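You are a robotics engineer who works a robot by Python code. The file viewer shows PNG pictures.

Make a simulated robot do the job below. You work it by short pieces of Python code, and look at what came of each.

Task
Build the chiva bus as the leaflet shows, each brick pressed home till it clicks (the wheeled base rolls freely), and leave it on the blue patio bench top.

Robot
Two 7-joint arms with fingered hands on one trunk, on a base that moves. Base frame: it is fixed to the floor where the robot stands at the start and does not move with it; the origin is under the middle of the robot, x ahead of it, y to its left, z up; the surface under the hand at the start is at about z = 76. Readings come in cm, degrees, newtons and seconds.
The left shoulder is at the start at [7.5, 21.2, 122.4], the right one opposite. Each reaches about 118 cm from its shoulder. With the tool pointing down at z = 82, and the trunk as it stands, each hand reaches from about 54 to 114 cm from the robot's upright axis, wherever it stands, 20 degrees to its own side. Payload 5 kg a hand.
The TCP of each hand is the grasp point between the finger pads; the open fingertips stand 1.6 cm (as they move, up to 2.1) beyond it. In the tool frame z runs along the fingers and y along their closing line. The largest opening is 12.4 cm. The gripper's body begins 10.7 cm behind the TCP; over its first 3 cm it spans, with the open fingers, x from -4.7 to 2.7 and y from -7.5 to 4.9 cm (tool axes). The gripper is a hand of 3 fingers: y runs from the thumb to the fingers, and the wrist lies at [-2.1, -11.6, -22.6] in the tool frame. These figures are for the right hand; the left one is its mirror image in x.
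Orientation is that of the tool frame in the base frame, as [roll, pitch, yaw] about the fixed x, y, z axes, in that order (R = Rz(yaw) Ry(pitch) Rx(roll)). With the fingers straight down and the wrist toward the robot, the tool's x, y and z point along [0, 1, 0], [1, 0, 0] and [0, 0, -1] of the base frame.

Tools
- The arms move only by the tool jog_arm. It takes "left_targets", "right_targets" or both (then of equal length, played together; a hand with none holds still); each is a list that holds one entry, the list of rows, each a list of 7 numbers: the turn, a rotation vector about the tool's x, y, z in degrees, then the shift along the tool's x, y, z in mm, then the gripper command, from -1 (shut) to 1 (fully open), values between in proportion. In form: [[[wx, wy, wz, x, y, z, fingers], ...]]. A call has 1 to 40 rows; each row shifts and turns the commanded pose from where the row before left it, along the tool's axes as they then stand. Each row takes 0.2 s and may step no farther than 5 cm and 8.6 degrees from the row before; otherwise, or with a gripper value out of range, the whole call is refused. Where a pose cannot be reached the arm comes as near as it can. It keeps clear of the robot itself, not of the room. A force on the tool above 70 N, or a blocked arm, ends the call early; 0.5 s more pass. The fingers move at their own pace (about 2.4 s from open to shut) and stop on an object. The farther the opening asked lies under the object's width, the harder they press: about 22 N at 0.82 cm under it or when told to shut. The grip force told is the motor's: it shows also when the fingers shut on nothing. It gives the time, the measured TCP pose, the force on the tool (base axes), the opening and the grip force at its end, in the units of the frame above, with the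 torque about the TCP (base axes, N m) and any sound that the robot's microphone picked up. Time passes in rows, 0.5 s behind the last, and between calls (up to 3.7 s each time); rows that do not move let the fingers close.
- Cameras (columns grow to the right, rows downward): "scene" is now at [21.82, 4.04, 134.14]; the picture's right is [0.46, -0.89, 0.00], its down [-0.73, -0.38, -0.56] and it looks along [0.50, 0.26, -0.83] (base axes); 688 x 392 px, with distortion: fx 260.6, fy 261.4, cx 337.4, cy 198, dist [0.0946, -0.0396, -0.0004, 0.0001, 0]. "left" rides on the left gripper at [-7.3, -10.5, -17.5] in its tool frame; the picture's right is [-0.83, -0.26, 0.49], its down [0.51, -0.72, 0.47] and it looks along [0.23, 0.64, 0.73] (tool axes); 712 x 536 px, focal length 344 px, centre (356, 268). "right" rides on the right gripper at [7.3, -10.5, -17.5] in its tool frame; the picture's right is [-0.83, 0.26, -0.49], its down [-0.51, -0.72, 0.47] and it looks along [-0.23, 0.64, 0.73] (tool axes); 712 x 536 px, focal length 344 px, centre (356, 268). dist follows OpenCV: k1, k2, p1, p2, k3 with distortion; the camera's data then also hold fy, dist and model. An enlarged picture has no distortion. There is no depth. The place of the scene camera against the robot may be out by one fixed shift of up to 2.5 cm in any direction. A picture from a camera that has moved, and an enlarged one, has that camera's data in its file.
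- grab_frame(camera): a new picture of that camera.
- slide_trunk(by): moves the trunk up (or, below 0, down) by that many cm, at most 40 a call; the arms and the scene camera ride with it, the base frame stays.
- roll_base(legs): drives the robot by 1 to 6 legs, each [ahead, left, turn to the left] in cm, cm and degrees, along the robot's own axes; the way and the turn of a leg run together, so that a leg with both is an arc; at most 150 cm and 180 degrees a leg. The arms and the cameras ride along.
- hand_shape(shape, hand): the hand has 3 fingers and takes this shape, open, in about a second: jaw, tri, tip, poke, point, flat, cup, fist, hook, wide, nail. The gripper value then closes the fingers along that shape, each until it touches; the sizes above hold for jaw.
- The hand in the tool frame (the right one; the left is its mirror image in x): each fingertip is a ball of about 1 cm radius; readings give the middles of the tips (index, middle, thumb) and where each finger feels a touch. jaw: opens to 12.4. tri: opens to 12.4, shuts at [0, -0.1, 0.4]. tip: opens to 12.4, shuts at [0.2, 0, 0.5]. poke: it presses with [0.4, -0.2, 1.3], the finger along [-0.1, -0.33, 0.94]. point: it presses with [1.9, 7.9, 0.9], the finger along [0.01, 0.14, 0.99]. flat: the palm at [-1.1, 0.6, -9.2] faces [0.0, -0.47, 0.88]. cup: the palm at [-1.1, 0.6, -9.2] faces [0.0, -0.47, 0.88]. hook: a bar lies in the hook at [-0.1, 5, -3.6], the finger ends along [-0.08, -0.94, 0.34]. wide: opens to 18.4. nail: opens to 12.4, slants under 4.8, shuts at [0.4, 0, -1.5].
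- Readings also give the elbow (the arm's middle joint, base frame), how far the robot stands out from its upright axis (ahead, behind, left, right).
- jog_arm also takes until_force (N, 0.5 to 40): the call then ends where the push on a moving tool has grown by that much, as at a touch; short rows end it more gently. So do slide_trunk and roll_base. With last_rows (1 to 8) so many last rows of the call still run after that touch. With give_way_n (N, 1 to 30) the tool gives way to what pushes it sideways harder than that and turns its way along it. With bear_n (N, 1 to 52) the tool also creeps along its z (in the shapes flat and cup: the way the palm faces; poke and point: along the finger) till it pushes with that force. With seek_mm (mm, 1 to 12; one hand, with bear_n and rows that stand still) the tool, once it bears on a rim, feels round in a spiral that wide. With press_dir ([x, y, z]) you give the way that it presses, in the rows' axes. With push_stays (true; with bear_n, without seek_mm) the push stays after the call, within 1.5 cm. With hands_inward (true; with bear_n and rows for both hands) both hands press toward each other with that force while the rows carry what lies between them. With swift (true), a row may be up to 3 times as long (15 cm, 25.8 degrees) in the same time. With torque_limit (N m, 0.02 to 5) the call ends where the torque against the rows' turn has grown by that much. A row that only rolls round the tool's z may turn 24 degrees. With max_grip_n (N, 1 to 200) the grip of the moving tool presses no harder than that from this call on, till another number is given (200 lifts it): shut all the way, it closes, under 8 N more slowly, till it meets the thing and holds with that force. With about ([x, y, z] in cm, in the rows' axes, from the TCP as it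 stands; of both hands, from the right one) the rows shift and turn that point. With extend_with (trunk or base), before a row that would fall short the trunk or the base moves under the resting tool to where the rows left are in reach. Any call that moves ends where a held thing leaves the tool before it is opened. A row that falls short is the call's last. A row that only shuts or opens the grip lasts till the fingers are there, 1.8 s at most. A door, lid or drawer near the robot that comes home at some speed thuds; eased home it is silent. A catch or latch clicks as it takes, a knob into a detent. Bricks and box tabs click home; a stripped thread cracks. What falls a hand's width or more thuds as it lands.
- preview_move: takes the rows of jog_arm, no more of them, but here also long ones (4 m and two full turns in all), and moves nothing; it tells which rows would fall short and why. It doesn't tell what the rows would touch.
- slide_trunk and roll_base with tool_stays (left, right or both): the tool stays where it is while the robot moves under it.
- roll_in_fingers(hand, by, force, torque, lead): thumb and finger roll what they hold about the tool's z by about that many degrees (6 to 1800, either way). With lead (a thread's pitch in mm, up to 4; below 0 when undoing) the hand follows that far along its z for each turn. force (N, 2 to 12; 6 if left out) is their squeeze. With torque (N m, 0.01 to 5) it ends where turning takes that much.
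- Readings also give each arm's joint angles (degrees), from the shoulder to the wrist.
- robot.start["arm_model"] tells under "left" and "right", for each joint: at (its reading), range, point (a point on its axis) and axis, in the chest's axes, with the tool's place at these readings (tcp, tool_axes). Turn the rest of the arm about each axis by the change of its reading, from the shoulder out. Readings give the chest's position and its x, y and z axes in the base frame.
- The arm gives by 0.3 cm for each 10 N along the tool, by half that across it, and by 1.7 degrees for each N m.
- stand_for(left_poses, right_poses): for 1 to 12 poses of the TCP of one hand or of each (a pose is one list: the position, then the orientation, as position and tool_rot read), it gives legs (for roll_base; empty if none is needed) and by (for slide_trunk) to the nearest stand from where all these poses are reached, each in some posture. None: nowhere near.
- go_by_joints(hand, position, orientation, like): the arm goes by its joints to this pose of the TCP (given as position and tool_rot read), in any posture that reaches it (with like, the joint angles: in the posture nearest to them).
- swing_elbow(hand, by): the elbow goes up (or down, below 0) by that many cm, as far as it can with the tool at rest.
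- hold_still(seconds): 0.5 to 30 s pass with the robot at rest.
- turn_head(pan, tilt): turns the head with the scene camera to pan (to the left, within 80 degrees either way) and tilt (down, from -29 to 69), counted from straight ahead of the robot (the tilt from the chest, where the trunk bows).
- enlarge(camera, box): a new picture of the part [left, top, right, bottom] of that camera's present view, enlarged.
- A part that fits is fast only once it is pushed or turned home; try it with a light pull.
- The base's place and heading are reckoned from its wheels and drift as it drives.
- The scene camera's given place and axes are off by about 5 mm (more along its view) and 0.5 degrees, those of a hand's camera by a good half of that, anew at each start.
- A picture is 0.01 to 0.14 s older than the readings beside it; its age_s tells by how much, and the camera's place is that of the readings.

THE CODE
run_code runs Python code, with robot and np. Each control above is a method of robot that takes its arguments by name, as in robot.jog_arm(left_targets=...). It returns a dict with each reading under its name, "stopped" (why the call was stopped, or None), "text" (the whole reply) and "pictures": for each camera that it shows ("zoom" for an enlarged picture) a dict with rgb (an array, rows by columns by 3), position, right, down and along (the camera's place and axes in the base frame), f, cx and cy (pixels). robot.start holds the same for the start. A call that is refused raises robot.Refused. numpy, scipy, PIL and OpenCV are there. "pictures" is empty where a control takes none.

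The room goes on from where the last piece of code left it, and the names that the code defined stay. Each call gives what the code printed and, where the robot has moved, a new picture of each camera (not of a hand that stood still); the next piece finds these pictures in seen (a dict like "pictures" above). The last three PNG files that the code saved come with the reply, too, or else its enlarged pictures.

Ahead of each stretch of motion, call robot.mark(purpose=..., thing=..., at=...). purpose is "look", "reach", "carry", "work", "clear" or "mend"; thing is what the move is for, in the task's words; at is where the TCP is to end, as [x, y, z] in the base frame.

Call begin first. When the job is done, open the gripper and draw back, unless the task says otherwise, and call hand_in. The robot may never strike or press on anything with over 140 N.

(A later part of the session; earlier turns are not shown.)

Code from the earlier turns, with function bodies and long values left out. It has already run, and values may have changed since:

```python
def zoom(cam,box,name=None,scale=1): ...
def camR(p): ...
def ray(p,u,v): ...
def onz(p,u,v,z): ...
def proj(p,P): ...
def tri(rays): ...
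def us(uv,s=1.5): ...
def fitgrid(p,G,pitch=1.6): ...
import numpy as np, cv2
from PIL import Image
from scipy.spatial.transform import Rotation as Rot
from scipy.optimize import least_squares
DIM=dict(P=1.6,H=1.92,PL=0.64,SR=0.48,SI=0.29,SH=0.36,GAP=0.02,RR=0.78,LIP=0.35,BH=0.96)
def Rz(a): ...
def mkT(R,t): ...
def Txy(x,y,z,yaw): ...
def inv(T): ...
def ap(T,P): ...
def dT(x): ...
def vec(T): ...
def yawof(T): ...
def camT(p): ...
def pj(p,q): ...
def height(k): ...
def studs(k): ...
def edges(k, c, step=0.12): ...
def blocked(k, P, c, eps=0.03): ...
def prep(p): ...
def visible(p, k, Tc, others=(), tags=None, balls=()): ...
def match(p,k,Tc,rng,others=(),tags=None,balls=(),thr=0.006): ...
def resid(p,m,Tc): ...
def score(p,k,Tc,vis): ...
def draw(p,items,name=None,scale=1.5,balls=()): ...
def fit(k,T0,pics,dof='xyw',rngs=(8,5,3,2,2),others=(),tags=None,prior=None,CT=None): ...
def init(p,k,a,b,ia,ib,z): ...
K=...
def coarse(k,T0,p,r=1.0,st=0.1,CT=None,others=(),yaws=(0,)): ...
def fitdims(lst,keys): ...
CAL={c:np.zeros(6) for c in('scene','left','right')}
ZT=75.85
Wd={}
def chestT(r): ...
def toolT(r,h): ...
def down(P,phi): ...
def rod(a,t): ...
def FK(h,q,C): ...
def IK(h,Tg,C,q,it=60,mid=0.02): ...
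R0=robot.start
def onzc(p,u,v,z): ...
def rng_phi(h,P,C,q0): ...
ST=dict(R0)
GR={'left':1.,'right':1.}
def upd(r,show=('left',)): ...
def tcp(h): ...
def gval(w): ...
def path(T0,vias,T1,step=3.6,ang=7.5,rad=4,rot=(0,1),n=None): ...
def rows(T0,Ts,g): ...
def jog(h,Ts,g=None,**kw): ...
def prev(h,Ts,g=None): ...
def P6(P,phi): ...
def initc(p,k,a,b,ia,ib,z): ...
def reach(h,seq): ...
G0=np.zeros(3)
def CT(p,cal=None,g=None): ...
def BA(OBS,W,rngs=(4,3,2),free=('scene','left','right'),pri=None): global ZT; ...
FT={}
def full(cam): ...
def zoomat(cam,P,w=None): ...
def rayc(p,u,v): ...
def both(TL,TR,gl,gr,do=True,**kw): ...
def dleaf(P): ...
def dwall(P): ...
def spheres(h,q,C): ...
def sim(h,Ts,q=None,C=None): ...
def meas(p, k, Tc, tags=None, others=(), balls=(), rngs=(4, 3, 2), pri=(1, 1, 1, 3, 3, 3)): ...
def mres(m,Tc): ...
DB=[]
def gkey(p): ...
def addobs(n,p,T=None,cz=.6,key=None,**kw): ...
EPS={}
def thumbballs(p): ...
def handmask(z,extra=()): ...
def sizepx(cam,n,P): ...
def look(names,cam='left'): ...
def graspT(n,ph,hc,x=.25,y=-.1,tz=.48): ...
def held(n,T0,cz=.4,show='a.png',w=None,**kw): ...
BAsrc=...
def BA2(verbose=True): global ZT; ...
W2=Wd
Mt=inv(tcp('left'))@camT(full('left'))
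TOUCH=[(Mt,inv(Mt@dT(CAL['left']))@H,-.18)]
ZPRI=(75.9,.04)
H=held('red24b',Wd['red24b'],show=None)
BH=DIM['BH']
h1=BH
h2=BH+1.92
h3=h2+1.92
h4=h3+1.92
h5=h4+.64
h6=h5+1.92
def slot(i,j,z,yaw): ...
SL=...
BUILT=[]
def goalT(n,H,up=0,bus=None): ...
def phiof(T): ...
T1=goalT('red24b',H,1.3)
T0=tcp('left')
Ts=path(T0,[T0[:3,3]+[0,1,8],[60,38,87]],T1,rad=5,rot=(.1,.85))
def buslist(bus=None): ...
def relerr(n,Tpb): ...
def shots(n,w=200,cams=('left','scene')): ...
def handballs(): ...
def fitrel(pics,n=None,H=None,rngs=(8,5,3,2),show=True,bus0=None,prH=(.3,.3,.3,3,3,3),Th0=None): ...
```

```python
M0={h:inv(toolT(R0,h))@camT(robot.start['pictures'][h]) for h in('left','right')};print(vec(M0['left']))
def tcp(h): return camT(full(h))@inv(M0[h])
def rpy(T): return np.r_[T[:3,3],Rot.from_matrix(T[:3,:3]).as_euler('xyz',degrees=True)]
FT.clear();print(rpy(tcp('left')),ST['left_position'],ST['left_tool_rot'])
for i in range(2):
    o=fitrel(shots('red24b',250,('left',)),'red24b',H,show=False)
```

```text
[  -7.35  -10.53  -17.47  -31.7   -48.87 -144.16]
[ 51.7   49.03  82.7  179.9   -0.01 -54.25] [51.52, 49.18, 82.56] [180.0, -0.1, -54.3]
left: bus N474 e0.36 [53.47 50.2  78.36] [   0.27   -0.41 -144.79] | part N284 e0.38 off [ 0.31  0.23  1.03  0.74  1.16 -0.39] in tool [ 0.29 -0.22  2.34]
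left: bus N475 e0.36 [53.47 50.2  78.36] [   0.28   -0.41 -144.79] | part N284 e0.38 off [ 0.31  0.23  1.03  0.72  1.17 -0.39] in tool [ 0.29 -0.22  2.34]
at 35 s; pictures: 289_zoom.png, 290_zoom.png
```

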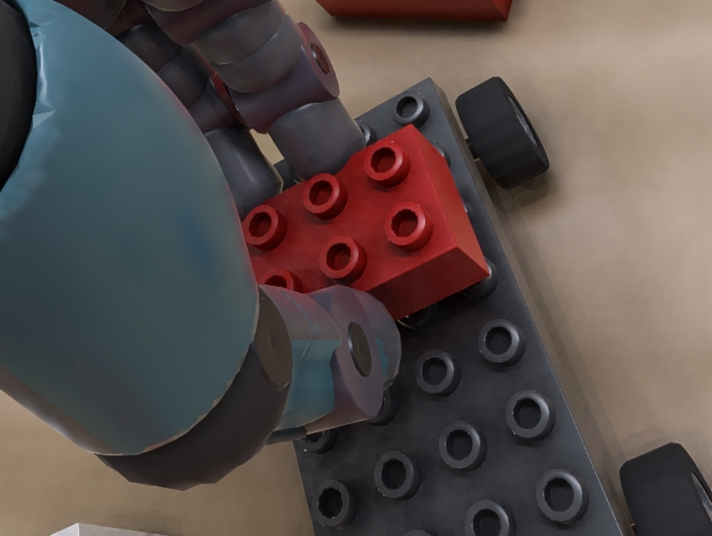

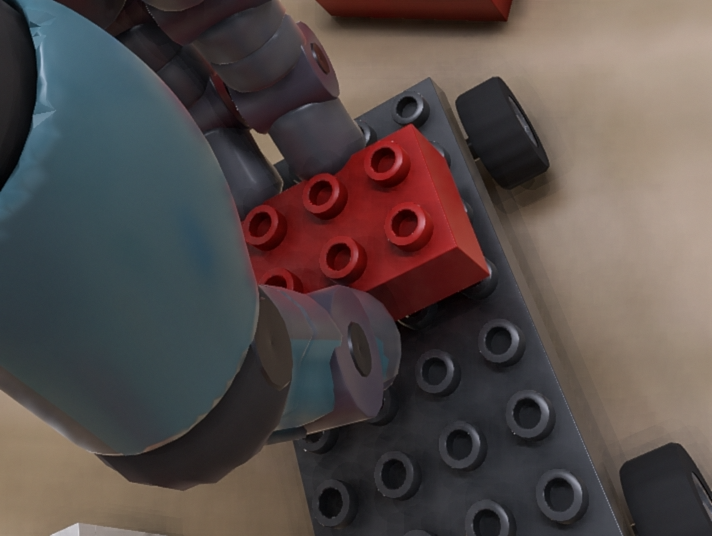

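```python
def alignT(n,o,up,tilt=1.):
    b=o[0]['bus'];P=o[0]['part'];G=b@SL[n]@Txy(0,0,up,0)
    v=vec(inv(P)@G);Rw=Rot.from_rotvec(np.radians(v[3:]*[tilt,tilt,0 if K[n][0] in 'rq' else 1])).as_matrix()
    return P@mkT(Rw,v[:3])@inv(P)@tcp('left')
T1=alignT('red24b',o,.68);print(rpy(T1))
robot.mark(purpose='carry',thing='red 2x4 brick',at=list(T1[:3,3]-[0,0,.7]))
r=jog('left',path(tcp('left'),[],T1,n=2)+[T1],-1);print(rpy(tcp('left')))
H=inv(T1)@o[0]['bus']@SL['red24b']@Txy(0,0,.68,0)
o=fitrel(shots('red24b',250,('left',)),'red24b',H)
```

```text
[ 51.88  49.4   82.35 178.75   0.72 -53.88]
t 35.4 stopped None ["left joints allow a turn about the tool's z of: [110.0, -230.0]", 'stops so far: 1']
   left [51.68, 49.53, 82.12] [179.1, 0.6, -53.8] F [-0.6, -0.1, -0.3] M [0.02, 0.0, -0.02] w 2.63 g 22.0 [[-0.81, 2.09, 0.54], [1.51, 2.19, 0.38], [-0.04, -2.4, 0.39]] [95.5, 56.8, -83.8, 111.5, 111.7, -84.0, -93.4] [('left_touch', [[-0.75, 1.44, 0.47], [1.62, 1.49, 0.39], [-0.02, -1.62, 0.26]])]
[ 51.78  49.48  82.19 178.95   0.73 -53.89]
left: bus N373 e0.32 [53.42 50.13 78.21] [   0.22   -0.45 -144.91] | part N282 e0.31 off [-0.04 -0.13  0.66  0.21  0.35  0.14] in tool [ 0.3  -0.22  2.35]
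at 35 s; pictures: scene, left, a.png
```

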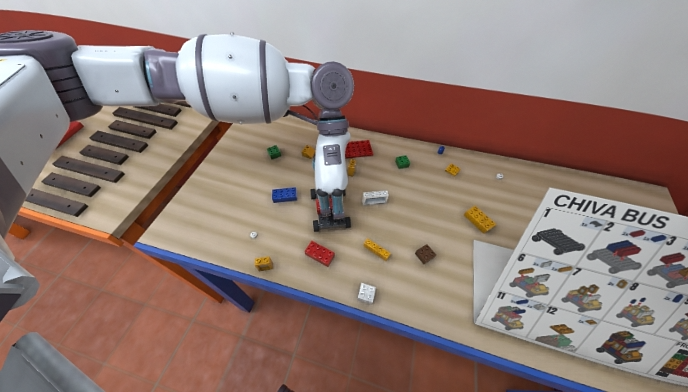

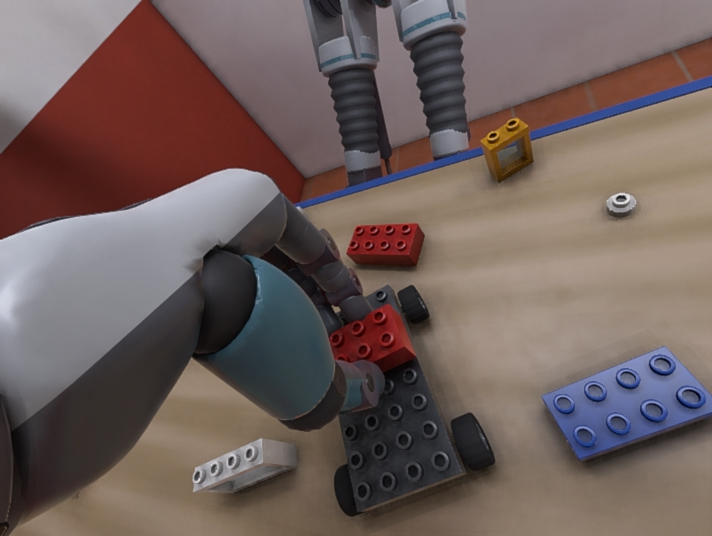

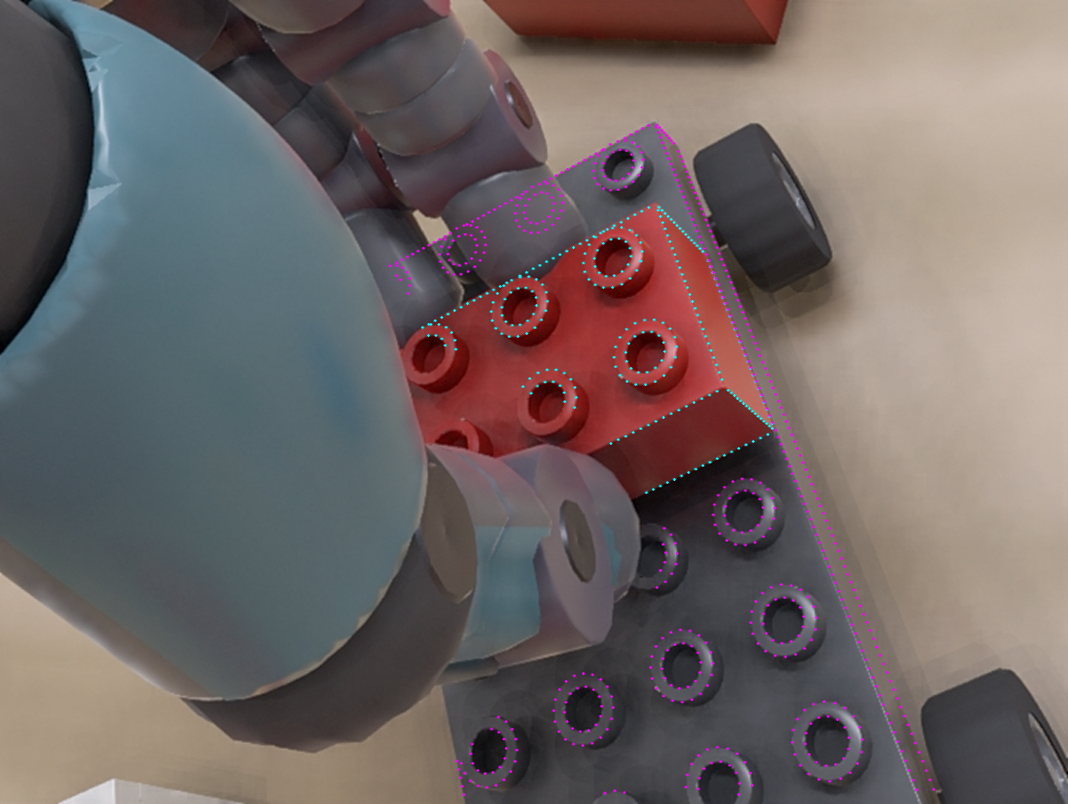

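```python
Ta=alignT('red24b',o,.55,tilt=.5);Tb_=alignT('red24b',o,-.1,tilt=.5)
robot.mark(purpose='work',thing='red 2x4 brick',at=list(Tb_[:3,3]))
r=jog('left',[Ta,Ta]+path(Ta,[],Tb_,n=4),-1,until_force=4)
o=fitrel(shots('red24b',250,('left',)),'red24b',H)
```

```text
t 37.2 stopped stopped in row 6 (left hand): the force on the tool changed by as much as was asked; the commanded pose now lies on the row's line, as far along as the tool got ["left joints allow a turn about the tool's z of: [110.0, -230.0]", 'stops so far: 1', "stopped in row 6 (left hand): the force on the tool changed by as much as was asked; the commanded pose now lies on the row's line, as far along as the tool got"]
   left [51.67, 49.6, 81.81] [178.6, 0.7, -54.4] F [0.2, 0.1, 1.2] M [0.04, 0.01, 0.03] w 2.64 g 22.0 [[-0.81, 2.09, 0.54], [1.51, 2.19, 0.38], [-0.04, -2.4, 0.39]] [95.1, 56.4, -83.7, 110.9, 111.8, -84.3, -94.0] [('left_touch', [[-0.74, 1.47, 0.48], [1.54, 1.52, 0.45], [0.01, -1.69, 0.3]])]
left: bus N371 e0.31 [53.47 50.23 78.17] [   0.27   -0.21 -145.07] | part N283 e0.30 off [ 0.04  0.01  0.29 -0.03 -0.2  -0.01] in tool [ 0.29 -0.22  2.33]
at 37 s; pictures: scene, left, a.png
```

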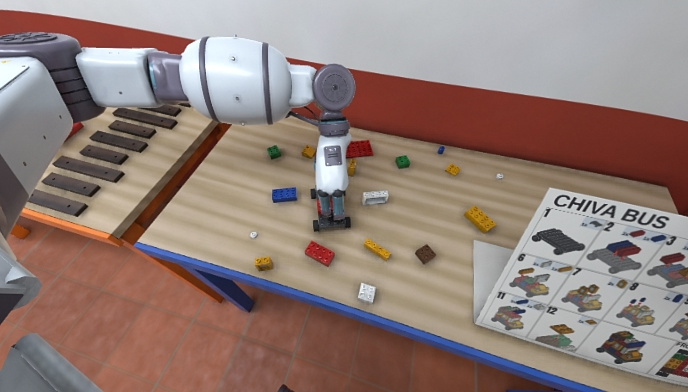

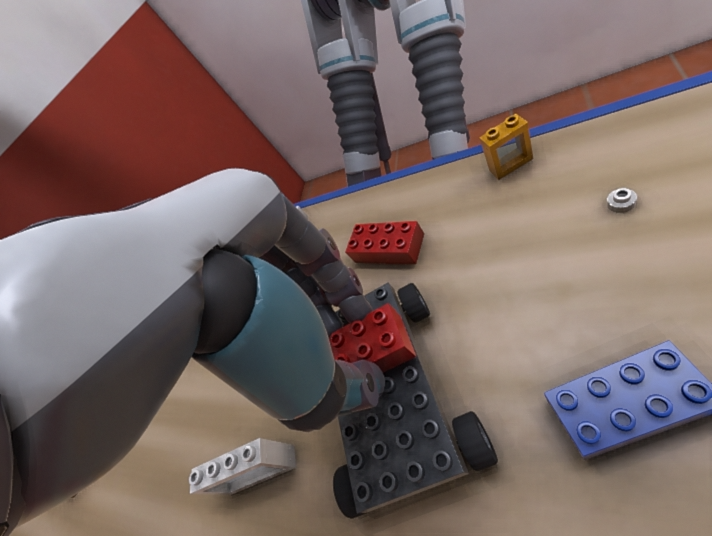

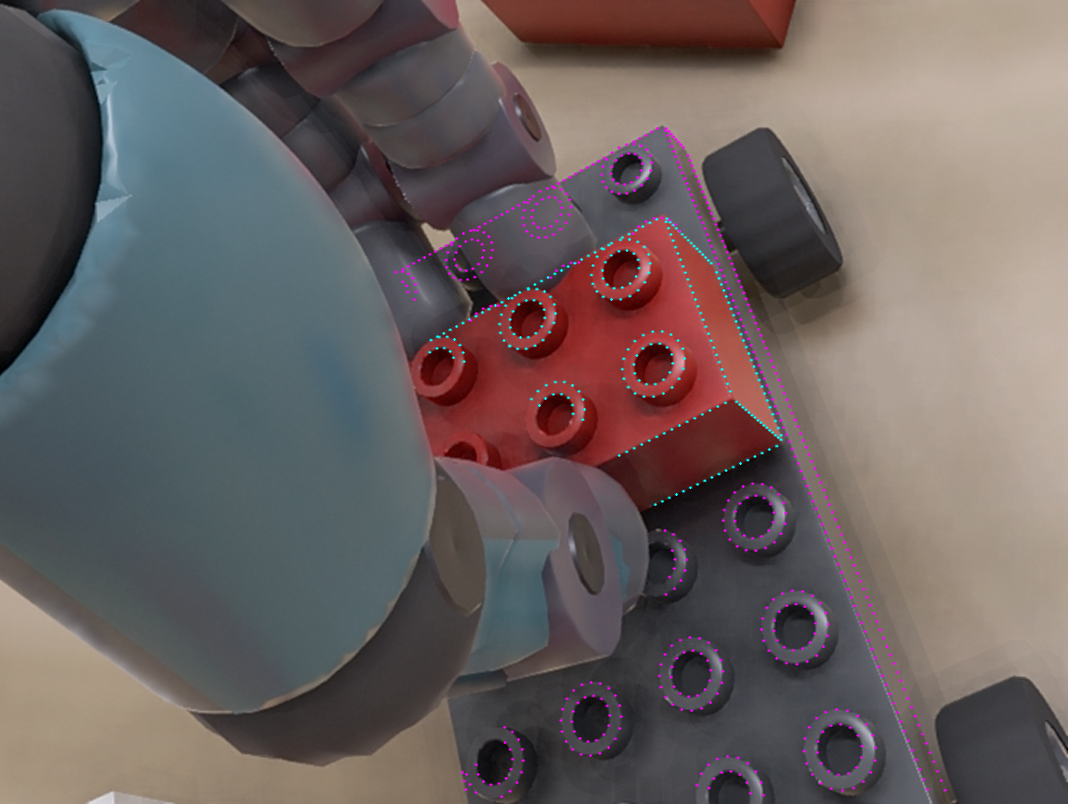

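```python
def press(F,n=4,**kw):
    return upd(robot.jog_arm(left_targets=[[[0,0,0,0,0,0,GR['left']]]*n],bear_n=F,**kw))
r=press(14)
o=fitrel(shots('red24b',250,('left',)),'red24b',H)
```

```text
t 38.2 stopped None ["left joints allow a turn about the tool's z of: [110.0, -230.0]", 'stops so far: 1']
   left [51.88, 49.43, 81.57] [178.6, 0.8, -54.4] F [-0.8, 1.2, 13.7] M [-0.01, -0.01, 0.01] w 2.67 g 22.2 [[-0.81, 2.09, 0.54], [1.51, 2.19, 0.38], [-0.04, -2.4, 0.39]] [94.9, 56.3, -83.6, 110.8, 111.7, -84.3, -94.1] [('left_touch', [[-0.79, 1.49, 0.51], [1.59, 1.46, 0.34], [0.02, -1.71, 0.3]])]
left: bus N373 e0.35 [53.42 50.17 78.14] [   0.13   -0.28 -145.09] | part N279 e0.31 off [ 0.04  0.01  0.25 -0.09 -0.06  0.01] in tool [ 0.28 -0.22  2.26]
at 38 s; pictures: scene, a.png
```

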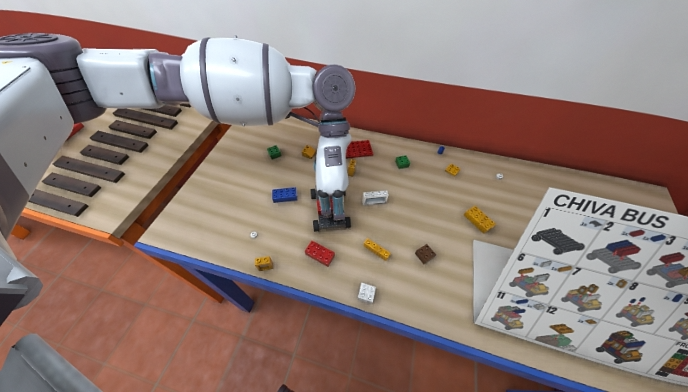

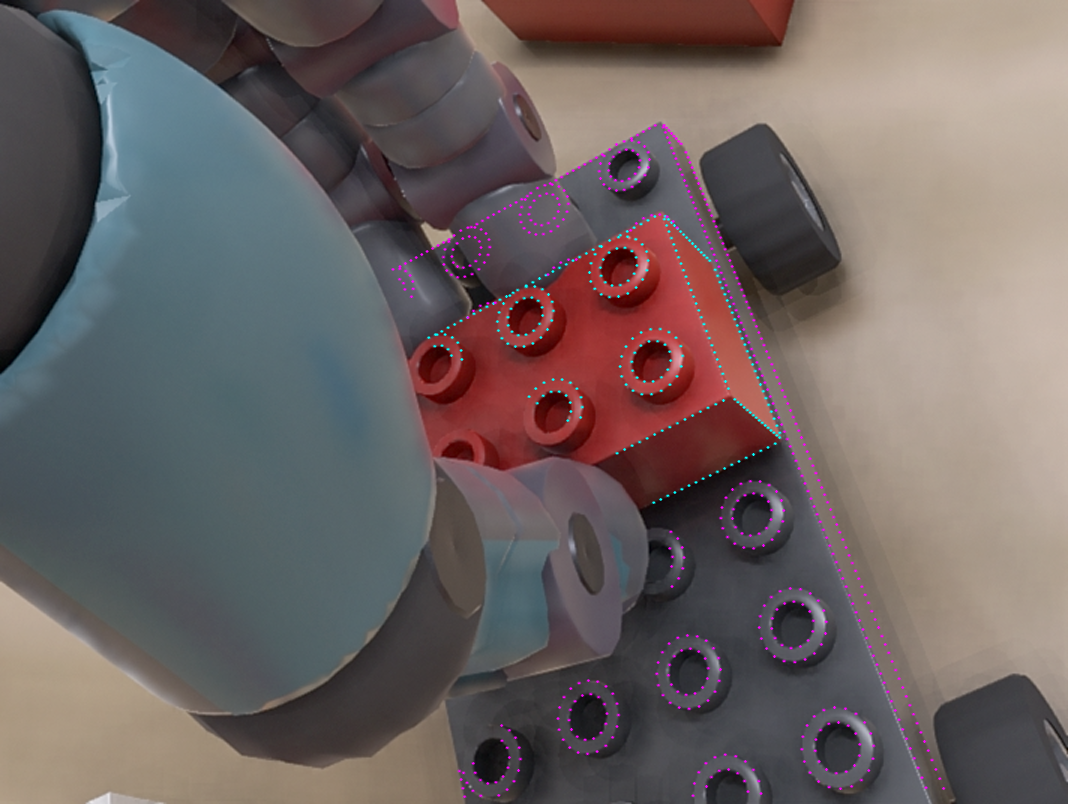

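```python
r=press(24,5)
o=fitrel(shots('red24b',250,('left',)),'red24b',H)
```

```text
t 39.5 stopped None ["left joints allow a turn about the tool's z of: [110.0, -230.0]", 'heard: click', 'stops so far: 1']
   left [51.91, 49.41, 81.3] [178.7, 0.8, -54.4] F [-1.6, 2.1, 23.1] M [0.06, -0.01, 0.0] w 2.7 g 21.5 [[-0.81, 2.09, 0.54], [1.51, 2.19, 0.38], [-0.04, -2.4, 0.39]] [94.5, 56.2, -83.6, 110.4, 111.4, -84.1, -94.4] [('left_touch', [[-0.77, 1.4, 0.51], [1.5, 1.56, 0.41], [-0.02, -1.82, 0.45]])]
left: bus N356 e0.31 [53.48 50.21 78.13] [   0.3    -0.32 -145.  ] | part N241 e0.35 off [ 0.09  0.03 -0.1  -0.22 -0.49 -0.01] in tool [ 0.28 -0.17  2.25]
at 40 s; pictures: scene, left, a.png
```

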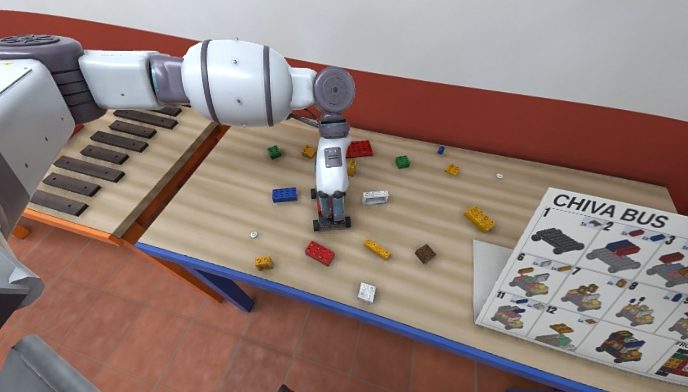

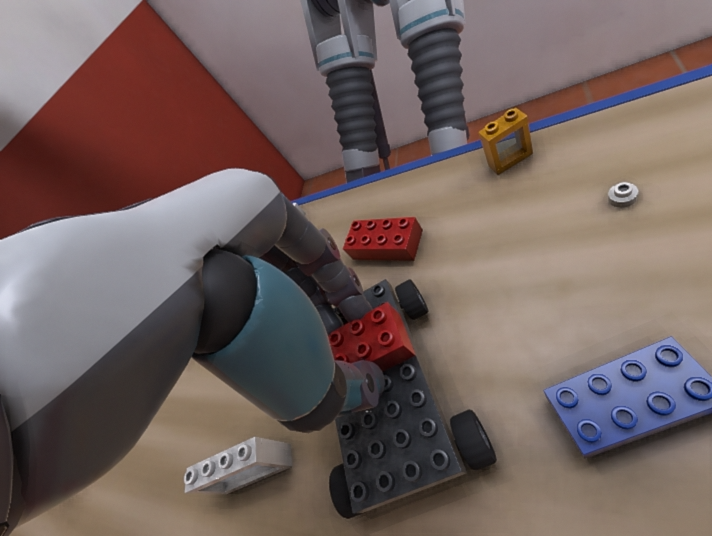

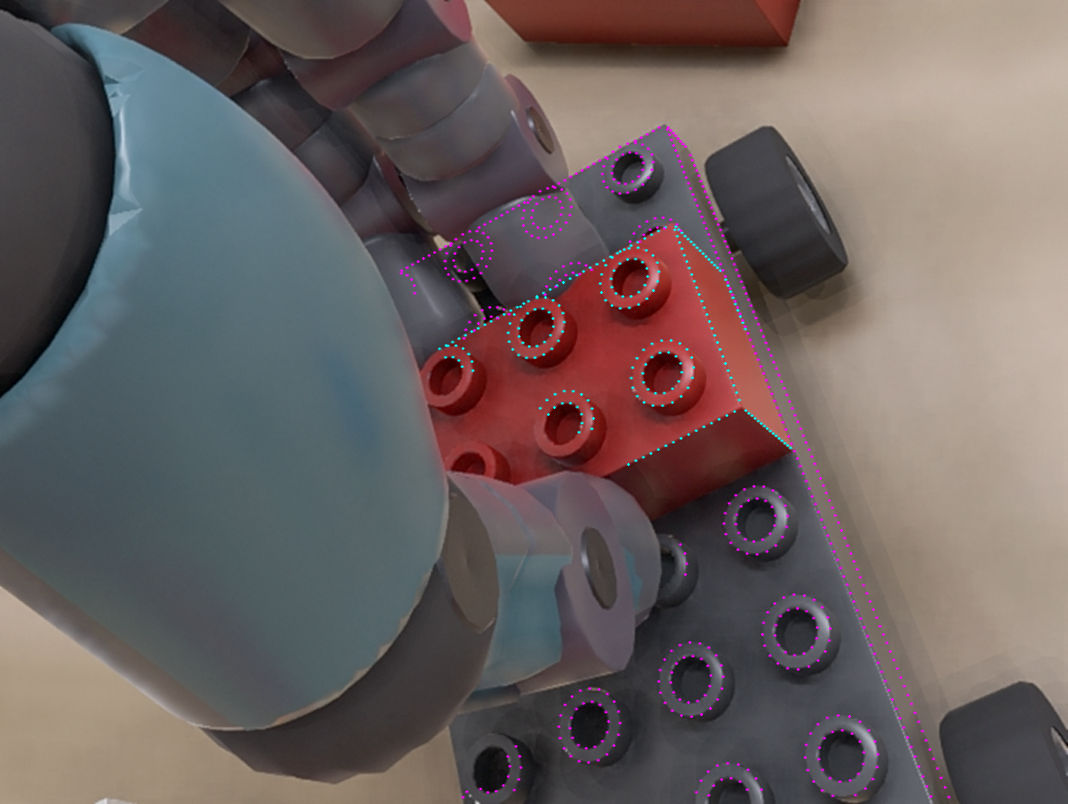

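```python
BUILT.append('red24b');Wd['bus']=Txy(53.42,50.18,ZT+2.24,-145.0)
W2=dict(Wd)
def graspT(n,ph,hz=2.25,x=.25,y=-.15):
    P=Wd[n][:3,3].copy();P[2]=ZT;return down(P+Rz(ph)@[-y,-x,0]+[0,0,hz],ph)
def nearphi(n,ph,axis=0,mod=180):
    a=yawof(Wd[n])+axis;return a+mod*np.round((ph-a)/mod)
def leave(wopen,Tn,wn,zv,vias=(),thing='',prevthing='',rot=(.15,.9),pre=3.0,rad=4,do=True):
    T0=tcp('left');Tp=Tn.copy();Tp[2,3]+=pre
    V=[np.r_[T0[:2,3],zv]]+[np.array(v,float) for v in vias]+[np.r_[Tp[:2,3],max(zv,Tp[2,3]+1.5)]]
    Ts=path(T0,V,Tp,rad=rad,rot=rot);sim('left',Ts+[Tn])
    if not do: prev('left',Ts+[Tn]);return Ts
    if wopen:
        robot.mark(purpose='clear',thing=prevthing,at=[float(a) for a in V[0]])
        robot.jog_arm(left_targets=[[[0,0,0,0,0,0,gval(wopen)]]]);GR['left']=gval(wopen)
    robot.mark(purpose='reach',thing=thing,at=[float(a) for a in Tn[:3,3]])
    up=np.array([T[2,3] for T in Ts])-T0[2,3];i0=int(np.argmax(up>2.5))
    rw=rows(T0,Ts,np.where(np.arange(len(Ts))>i0,gval(wn),GR['left']));GR['left']=gval(wn)
    assert len(rw)<=40
    r=upd(robot.jog_arm(left_targets=[rw]));print('  elbow',r['left_elbow'],'err',tcp('left')[:3,3]-Tp[:3,3]);return r
def relook(n,show='a.png',cz=.5):
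    P=Wd[n][:3,3]+[0,0,1];z=zoomat('left',P,sizepx('left',n,P));handmask(z);Tt=inv(CT(z))@tcp('left');Bf,Bt=handballs();balls=[(ap(Tt,c),r) for c,r in Bf+Bt]
    T=coarse(K[n],Wd[n],z,cz,CT=CT);m=meas(z,K[n],inv(CT(z))@T,balls=balls,rngs=(8,5,3,2),pri=(1,1,.15,.5,.5,3));T=CT(z)@m['Tc']
    print(n,m['N'],round(m['e'],2),'moved',T[:3,3]-Wd[n][:3,3],round(yawof(T)-yawof(Wd[n]),2))
    o=CT(z)[:3,3];d=T[:3,3]-o;Pz=o+d*(ZT-o[2])/d[2]
    Wd[n]=Txy(*((T[:2,3]+Pz[:2])/2),ZT,yawof(T))
    if show:draw(z,[(K[n],m['Tc'])],show)
    return T[2,3]-ZT
def grip(n,Tg,thing,wait=3,**kw):
    Ts=path(tcp('left'),[],Tg,step=1.6)
    robot.mark(purpose='reach',thing=thing,at=[float(a) for a in Tg[:3,3]])
    return jog('left',Ts+[Tg]*(wait+1),[GR['left']]*(len(Ts)+1)+[-1]*wait,**kw)
ph=nearphi('blue24',-55);Tg=graspT('blue24',ph,x=.22)
leave(4.2,Tg,8.4,ZT+10,thing='blue 2x4 brick',prevthing='red 2x4 brick')
dz=relook('blue24')
o=fitrel([zoomat('scene',Wd['bus'][:3,3]+[0,0,2])],show=False)
```

```text
left leaf (31.2, 'palm', 2) wall (17.3, 'fore', 0) err 0.0 q [ 81.  86. -81. 124.  86. -33. -24.] elbow [ 13.65  97.72 118.4 ]
t 46.0 stopped None ["left joints allow a turn about the tool's z of: [180.0, -160.0]", 'stops so far: 1']
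   left [51.19, 62.98, 80.19] [-179.5, 0.3, 35.2] F [0.3, -0.1, 0.1] M [0.02, -0.01, -0.01] w 8.05 g 0.0 [[-0.87, 5.17, 0.47], [1.59, 5.08, 0.44], [-0.05, -5.31, 0.26]] [82.8, 86.8, -81.1, 124.8, 87.4, -34.8, -23.5] []
  elbow [13.36, 97.73, 119.05] err [ 0.07  0.1  -0.86]
blue24 468 0.23 moved [0.13 0.05 0.08] -0.01
scene: bus N1494 e0.23 [53.34 50.22 78.28] [   0.01   -0.   -145.31]
at 46 s; pictures: scene, left, a.png
```

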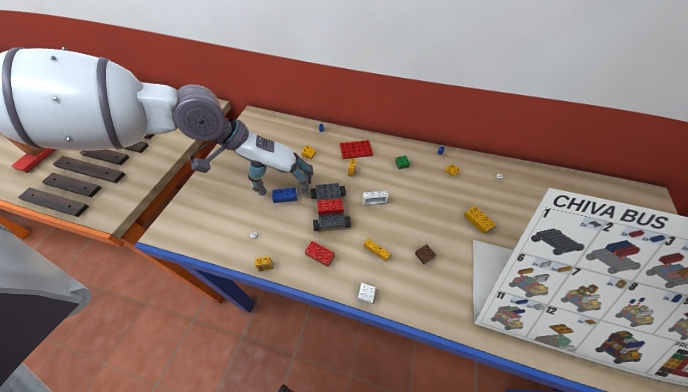

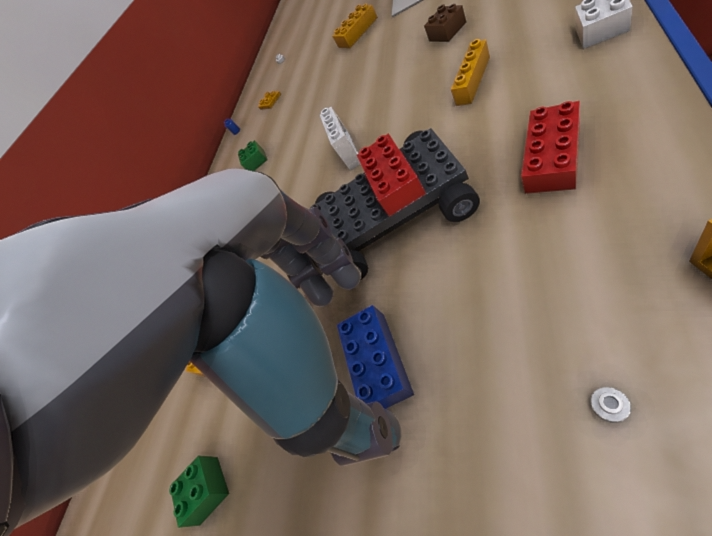

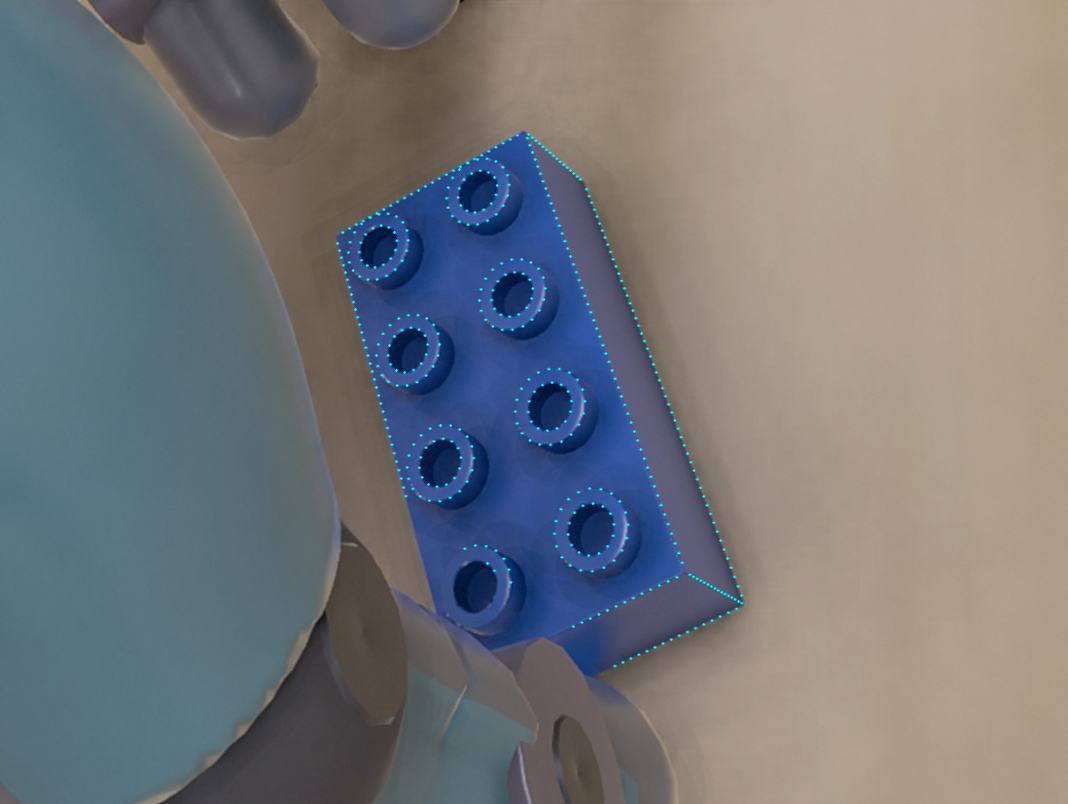

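```python
Wd['bus']=Txy(53.38,50.2,ZT+2.24,-145.3)
Tg=graspT('blue24',nearphi('blue24',-55),x=.22);Tg[2,3]+=dz*.5;GR['left']=gval(7.7)
r=grip('blue24',Tg,'blue 2x4 brick')
H=held('blue24',Wd['blue24'],show='b.png')
def carry(n,H,up,zv,thing,off=(0,0),vias=(),rot=(.12,.85),rad=3.5,do=True):
    T0=tcp('left');T1=Wd['bus']@Txy(off[0],off[1],0,0)@inv(Wd['bus'])@goalT(n,H,up)
    V=[np.r_[T0[:2,3],zv]]+[np.array(v,float) for v in vias]+[np.r_[T1[:2,3],max(zv,T1[2,3]+1)]]
    Ts=path(T0,V,T1,rad=rad,rot=rot,step=3.3);sim('left',Ts);print('phi',phiof(T1),len(Ts))
    if not do: prev('left',Ts);return Ts
    robot.mark(purpose='carry',thing=thing,at=[float(a) for a in goalT(n,H)[:3,3]])
    r=jog('left',Ts+[T1]);print('  elbow',r['left_elbow'],'err',tcp('left')[:3,3]-T1[:3,3]);return r
```

```text
t 48.6 stopped None ["left joints allow a turn about the tool's z of: [180.0, -160.0]", 'stops so far: 1']
   left [51.23, 62.82, 78.11] [179.9, -0.1, 34.7] F [0.4, -0.2, 0.4] M [0.0, 0.0, 0.03] w 5.69 g 21.8 [[-0.8, 3.82, 0.48], [1.58, 3.74, 0.49], [0.02, -3.97, 0.27]] [81.0, 85.7, -81.9, 123.5, 86.3, -32.3, -24.7] [('left_touch', [[-0.82, 3.04, 0.5], [1.62, 3.11, 0.34], [0.01, -3.23, 0.24]])]
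blue24 N 342 e 0.22 world [51.61 63.12 76.  ] rpy [  0.35  -0.48 -55.02] in tool [ 0.27 -0.09  2.17] sd [0.02 0.01 0.03 0.12 0.17 0.08]
at 49 s; pictures: scene, left, b.png
```

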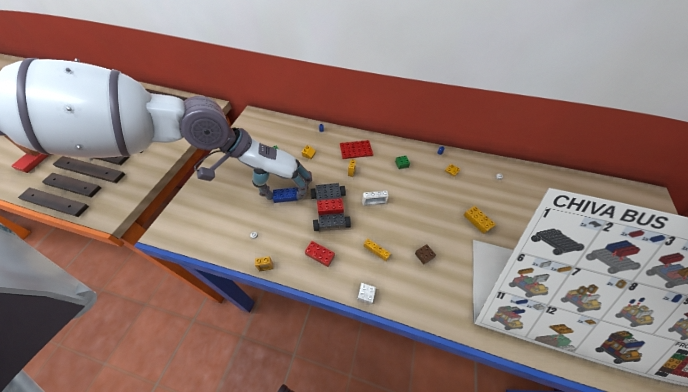

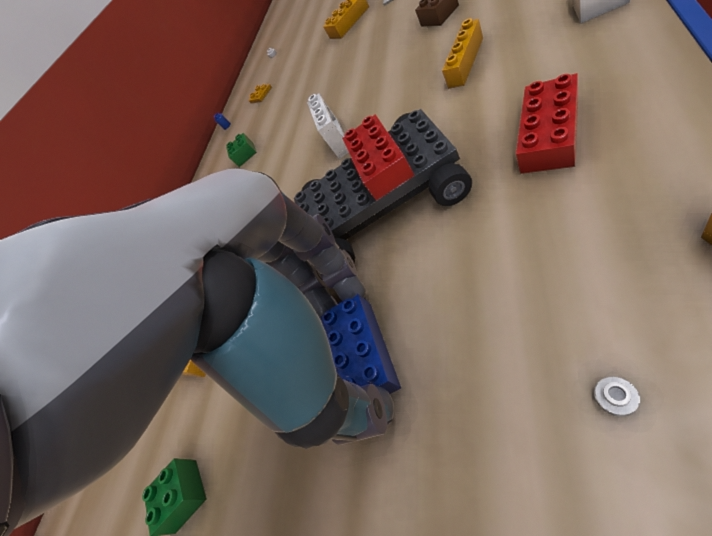

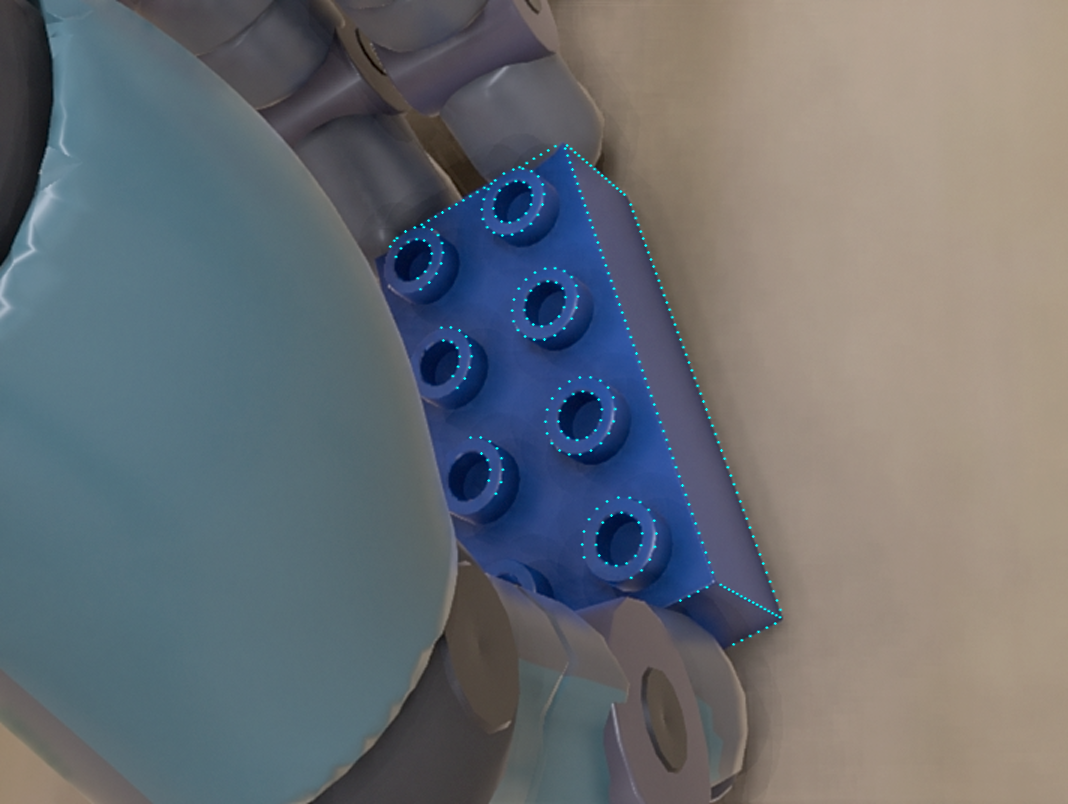

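```python
r=carry('blue24',H,1.2,ZT+8.2,'blue 2x4 brick',off=(-.45,0),rad=2.5)
o=fitrel(shots('blue24',250),'blue24',H)
```

```text
left leaf (33.8, 'hand', 6) wall (27.1, 'palm', 6) err 0.0 q [ 84.  74. -76. 128.  72. -44.  -2.] elbow [ 22.28  95.12 113.58]
phi -55.59255483080884 8
t 50.6 stopped None ["left joints allow a turn about the tool's z of: [190.0, -140.0]", 'stops so far: 1']
   left [54.71, 51.12, 82.36] [-179.7, 0.1, 34.7] F [0.6, 0.0, 0.4] M [0.0, 0.01, 0.01] w 5.69 g 22.1 [[-0.8, 3.82, 0.48], [1.58, 3.74, 0.49], [0.02, -3.97, 0.27]] [91.0, 74.1, -83.7, 128.3, 71.3, -42.2, 0.2] [('left_touch', [[-0.75, 3.14, 0.52], [1.58, 3.14, 0.39], [-0.07, -3.2, 0.24]])]
  elbow [22.86, 95.38, 114.74] err [-0.12 -0.03  0.09]
left: bus N934 e0.31 [53.47 50.38 78.33] [   0.34    0.14 -145.3 ] | part N335 e0.30 off [-0.22  0.07  1.09 -0.34  0.62  0.62] in tool [ 0.31 -0.09  2.17]
scene: bus N1062 e0.24 [53.34 50.24 78.27] [  -0.11    0.09 -145.26] | part N384 e0.23 off [-0.27  0.01  1.08 -0.32  0.97  0.56] in tool [ 0.19 -0.09  2.24]
at 51 s; pictures: scene, left, a.png, b.png
```

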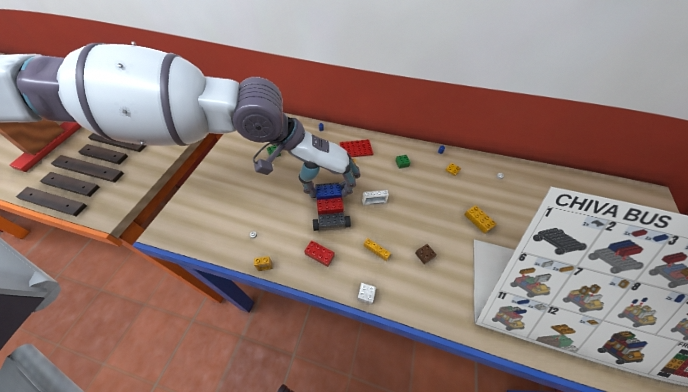

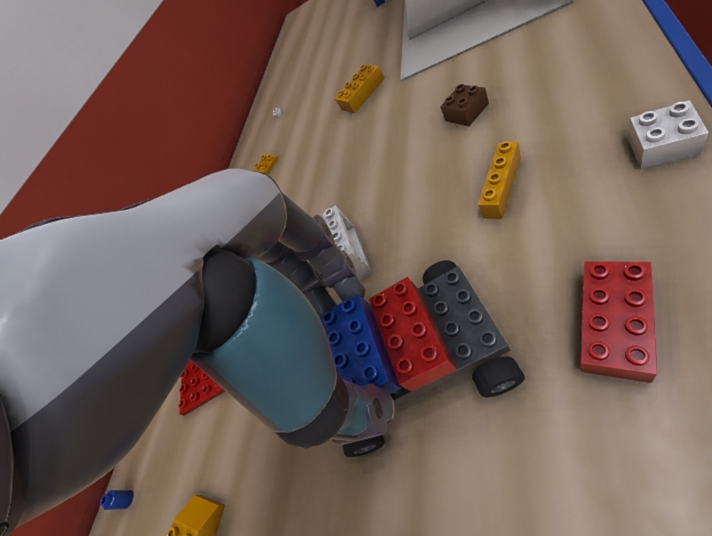

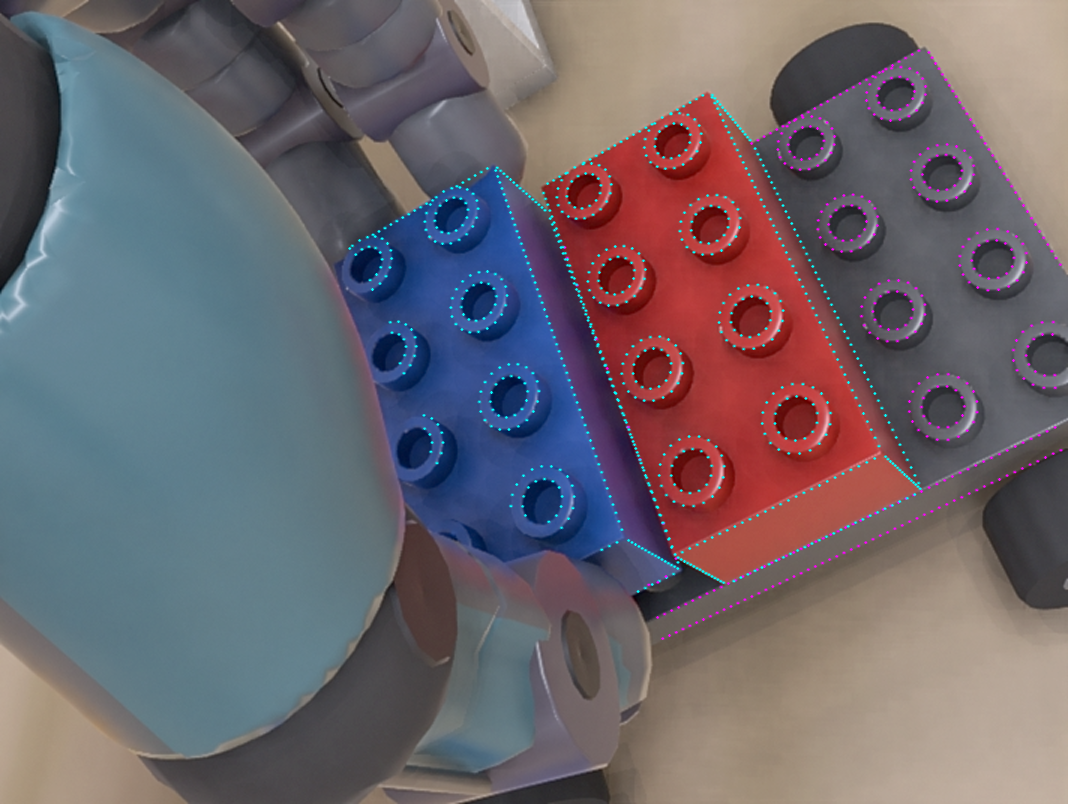

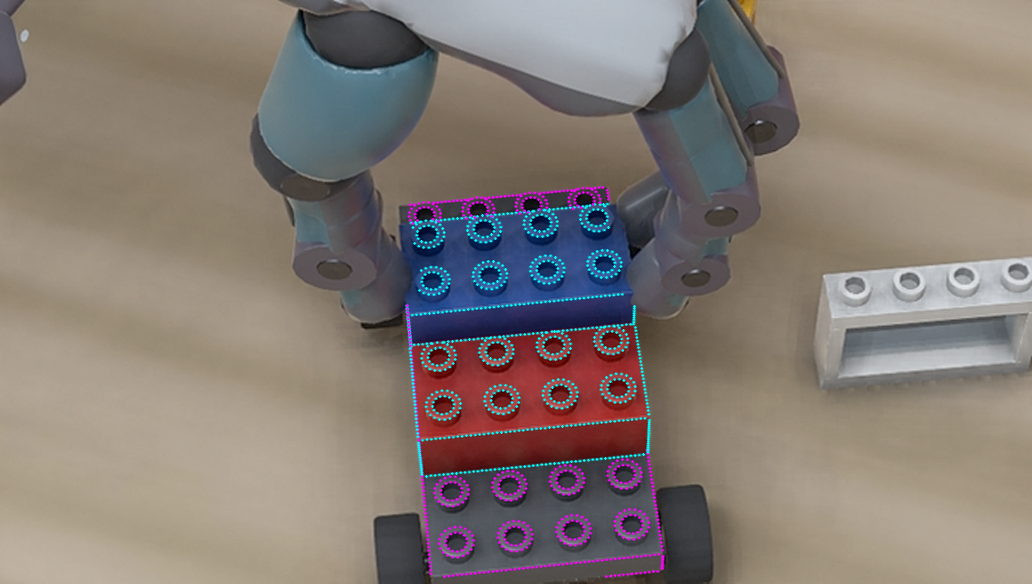

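```python
def fuse(n,o):
    A=np.zeros((6,6));b=np.zeros(6)
    for d in o:
        Tb,Th=d['mb']['Tc'],d['mh']['Tc']
        if d['mh']['N']<25 or d['mb']['N']<60: continue
        f=lambda x:relerr(n,inv(Tb@dT(x[:6]))@Th@dT(x[6:]));e=f(np.zeros(12));J=np.array([(f(np.eye(12)[i]*1e-3)-e)/1e-3 for i in range(12)]).T
        C=np.zeros((12,12));pr=np.diag(1/np.array([1,1,1,3,3,3.])**2)
        C[:6,:6]=np.linalg.inv(d['mb']['S'].T@d['mb']['S']+pr);C[6:,6:]=np.linalg.inv(d['mh']['S'].T@d['mh']['S']+pr)
        C=J@C@J.T;v=Tb[:3,:3].T@Th[:3,3];L=np.linalg.norm(v);v/=L
        C[:3,:3]+=np.outer(v,v)*(.004*L)**2+np.eye(3)*.015**2;C[3:,3:]+=np.eye(3)*.2**2
        Wt=np.linalg.inv(C);A+=Wt;b+=Wt@e
    E=np.linalg.solve(A,b);print('fused',E,'sd',np.sqrt(np.diag(np.linalg.inv(A))));return E
def target(n,o,E,up,tilt=.8,off=(0,0)):
    b=o[0]['bus'];P=b@mkT(Rot.from_rotvec(np.radians(E[3:])).as_matrix()@SL[n][:3,:3],SL[n][:3,3]+E[:3])
    w=E[3:]*[1-tilt,1-tilt,1 if K[n][0] in 'rq' else 0]
    G=b@mkT(Rot.from_rotvec(np.radians(w)).as_matrix()@SL[n][:3,:3],SL[n][:3,3]+[off[0],off[1],up])
    return G@inv(P)@tcp('left'),inv(tcp('left'))@P
def lower(n,o,thing,E=None,F=3.5,off=(0,0),tilt=.8):
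    E=fuse(n,o) if E is None else E
    Ta,H=target(n,o,E,min(.7,E[2]),tilt,off);Tb_,_=target(n,o,E,-.05,tilt,off)
    robot.mark(purpose='work',thing=thing,at=[float(a) for a in Tb_[:3,3]])
    r=jog('left',path(tcp('left'),[],Ta,n=2)+[Ta]+path(Ta,[],Tb_,n=4),until_force=F);return H
H=lower('blue24',o,'blue 2x4 brick',off=(-.02,0))
o=fitrel(shots('blue24',250),'blue24',H,show=False);E=fuse('blue24',o)
```

```text
fused [-0.18  0.01  1.19 -0.41  0.72  0.64] sd [0.02 0.02 0.04 0.27 0.24 0.2 ]
t 52.5 stopped stopped in row 7 (left hand): the force on the tool changed by as much as was asked; the commanded pose now lies on the row's line, as far along as the tool got ["left joints allow a turn about the tool's z of: [190.0, -140.0]", 'stops so far: 1', "stopped in row 7 (left hand): the force on the tool changed by as much as was asked; the commanded pose now lies on the row's line, as far along as the tool got"]
   left [54.63, 51.17, 81.45] [-179.9, 0.6, 34.0] F [-0.5, 0.6, 0.2] M [-0.01, -0.02, 0.04] w 5.69 g 22.5 [[-0.8, 3.82, 0.48], [1.59, 3.8, 0.38], [0.02, -3.97, 0.27]] [90.2, 74.0, -83.8, 127.5, 72.3, -41.1, -1.8] [('left_touch', [[-0.82, 3.04, 0.44], [1.62, 3.1, 0.41], [0.0, -3.18, 0.27]])]
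left: bus N896 e0.29 [53.47 50.32 78.12] [   0.34    0.05 -145.44] | part N276 e0.22 off [-0.03  0.02  0.29 -0.12  0.2  -0.02] in tool [ 0.28 -0.14  2.12]
scene: bus N1094 e0.23 [53.37 50.33 78.27] [  -0.1     0.08 -145.36] | part N372 e0.17 off [-0.15 -0.    0.19 -0.28  1.14  0.15] in tool [ 0.34 -0.22  2.06]
fused [-0.03 -0.    0.34 -0.16  0.57  0.05] sd [0.02 0.02 0.04 0.26 0.29 0.19]
at 53 s; pictures: scene, left, 326_zoom.png, 328_zoom.png
```

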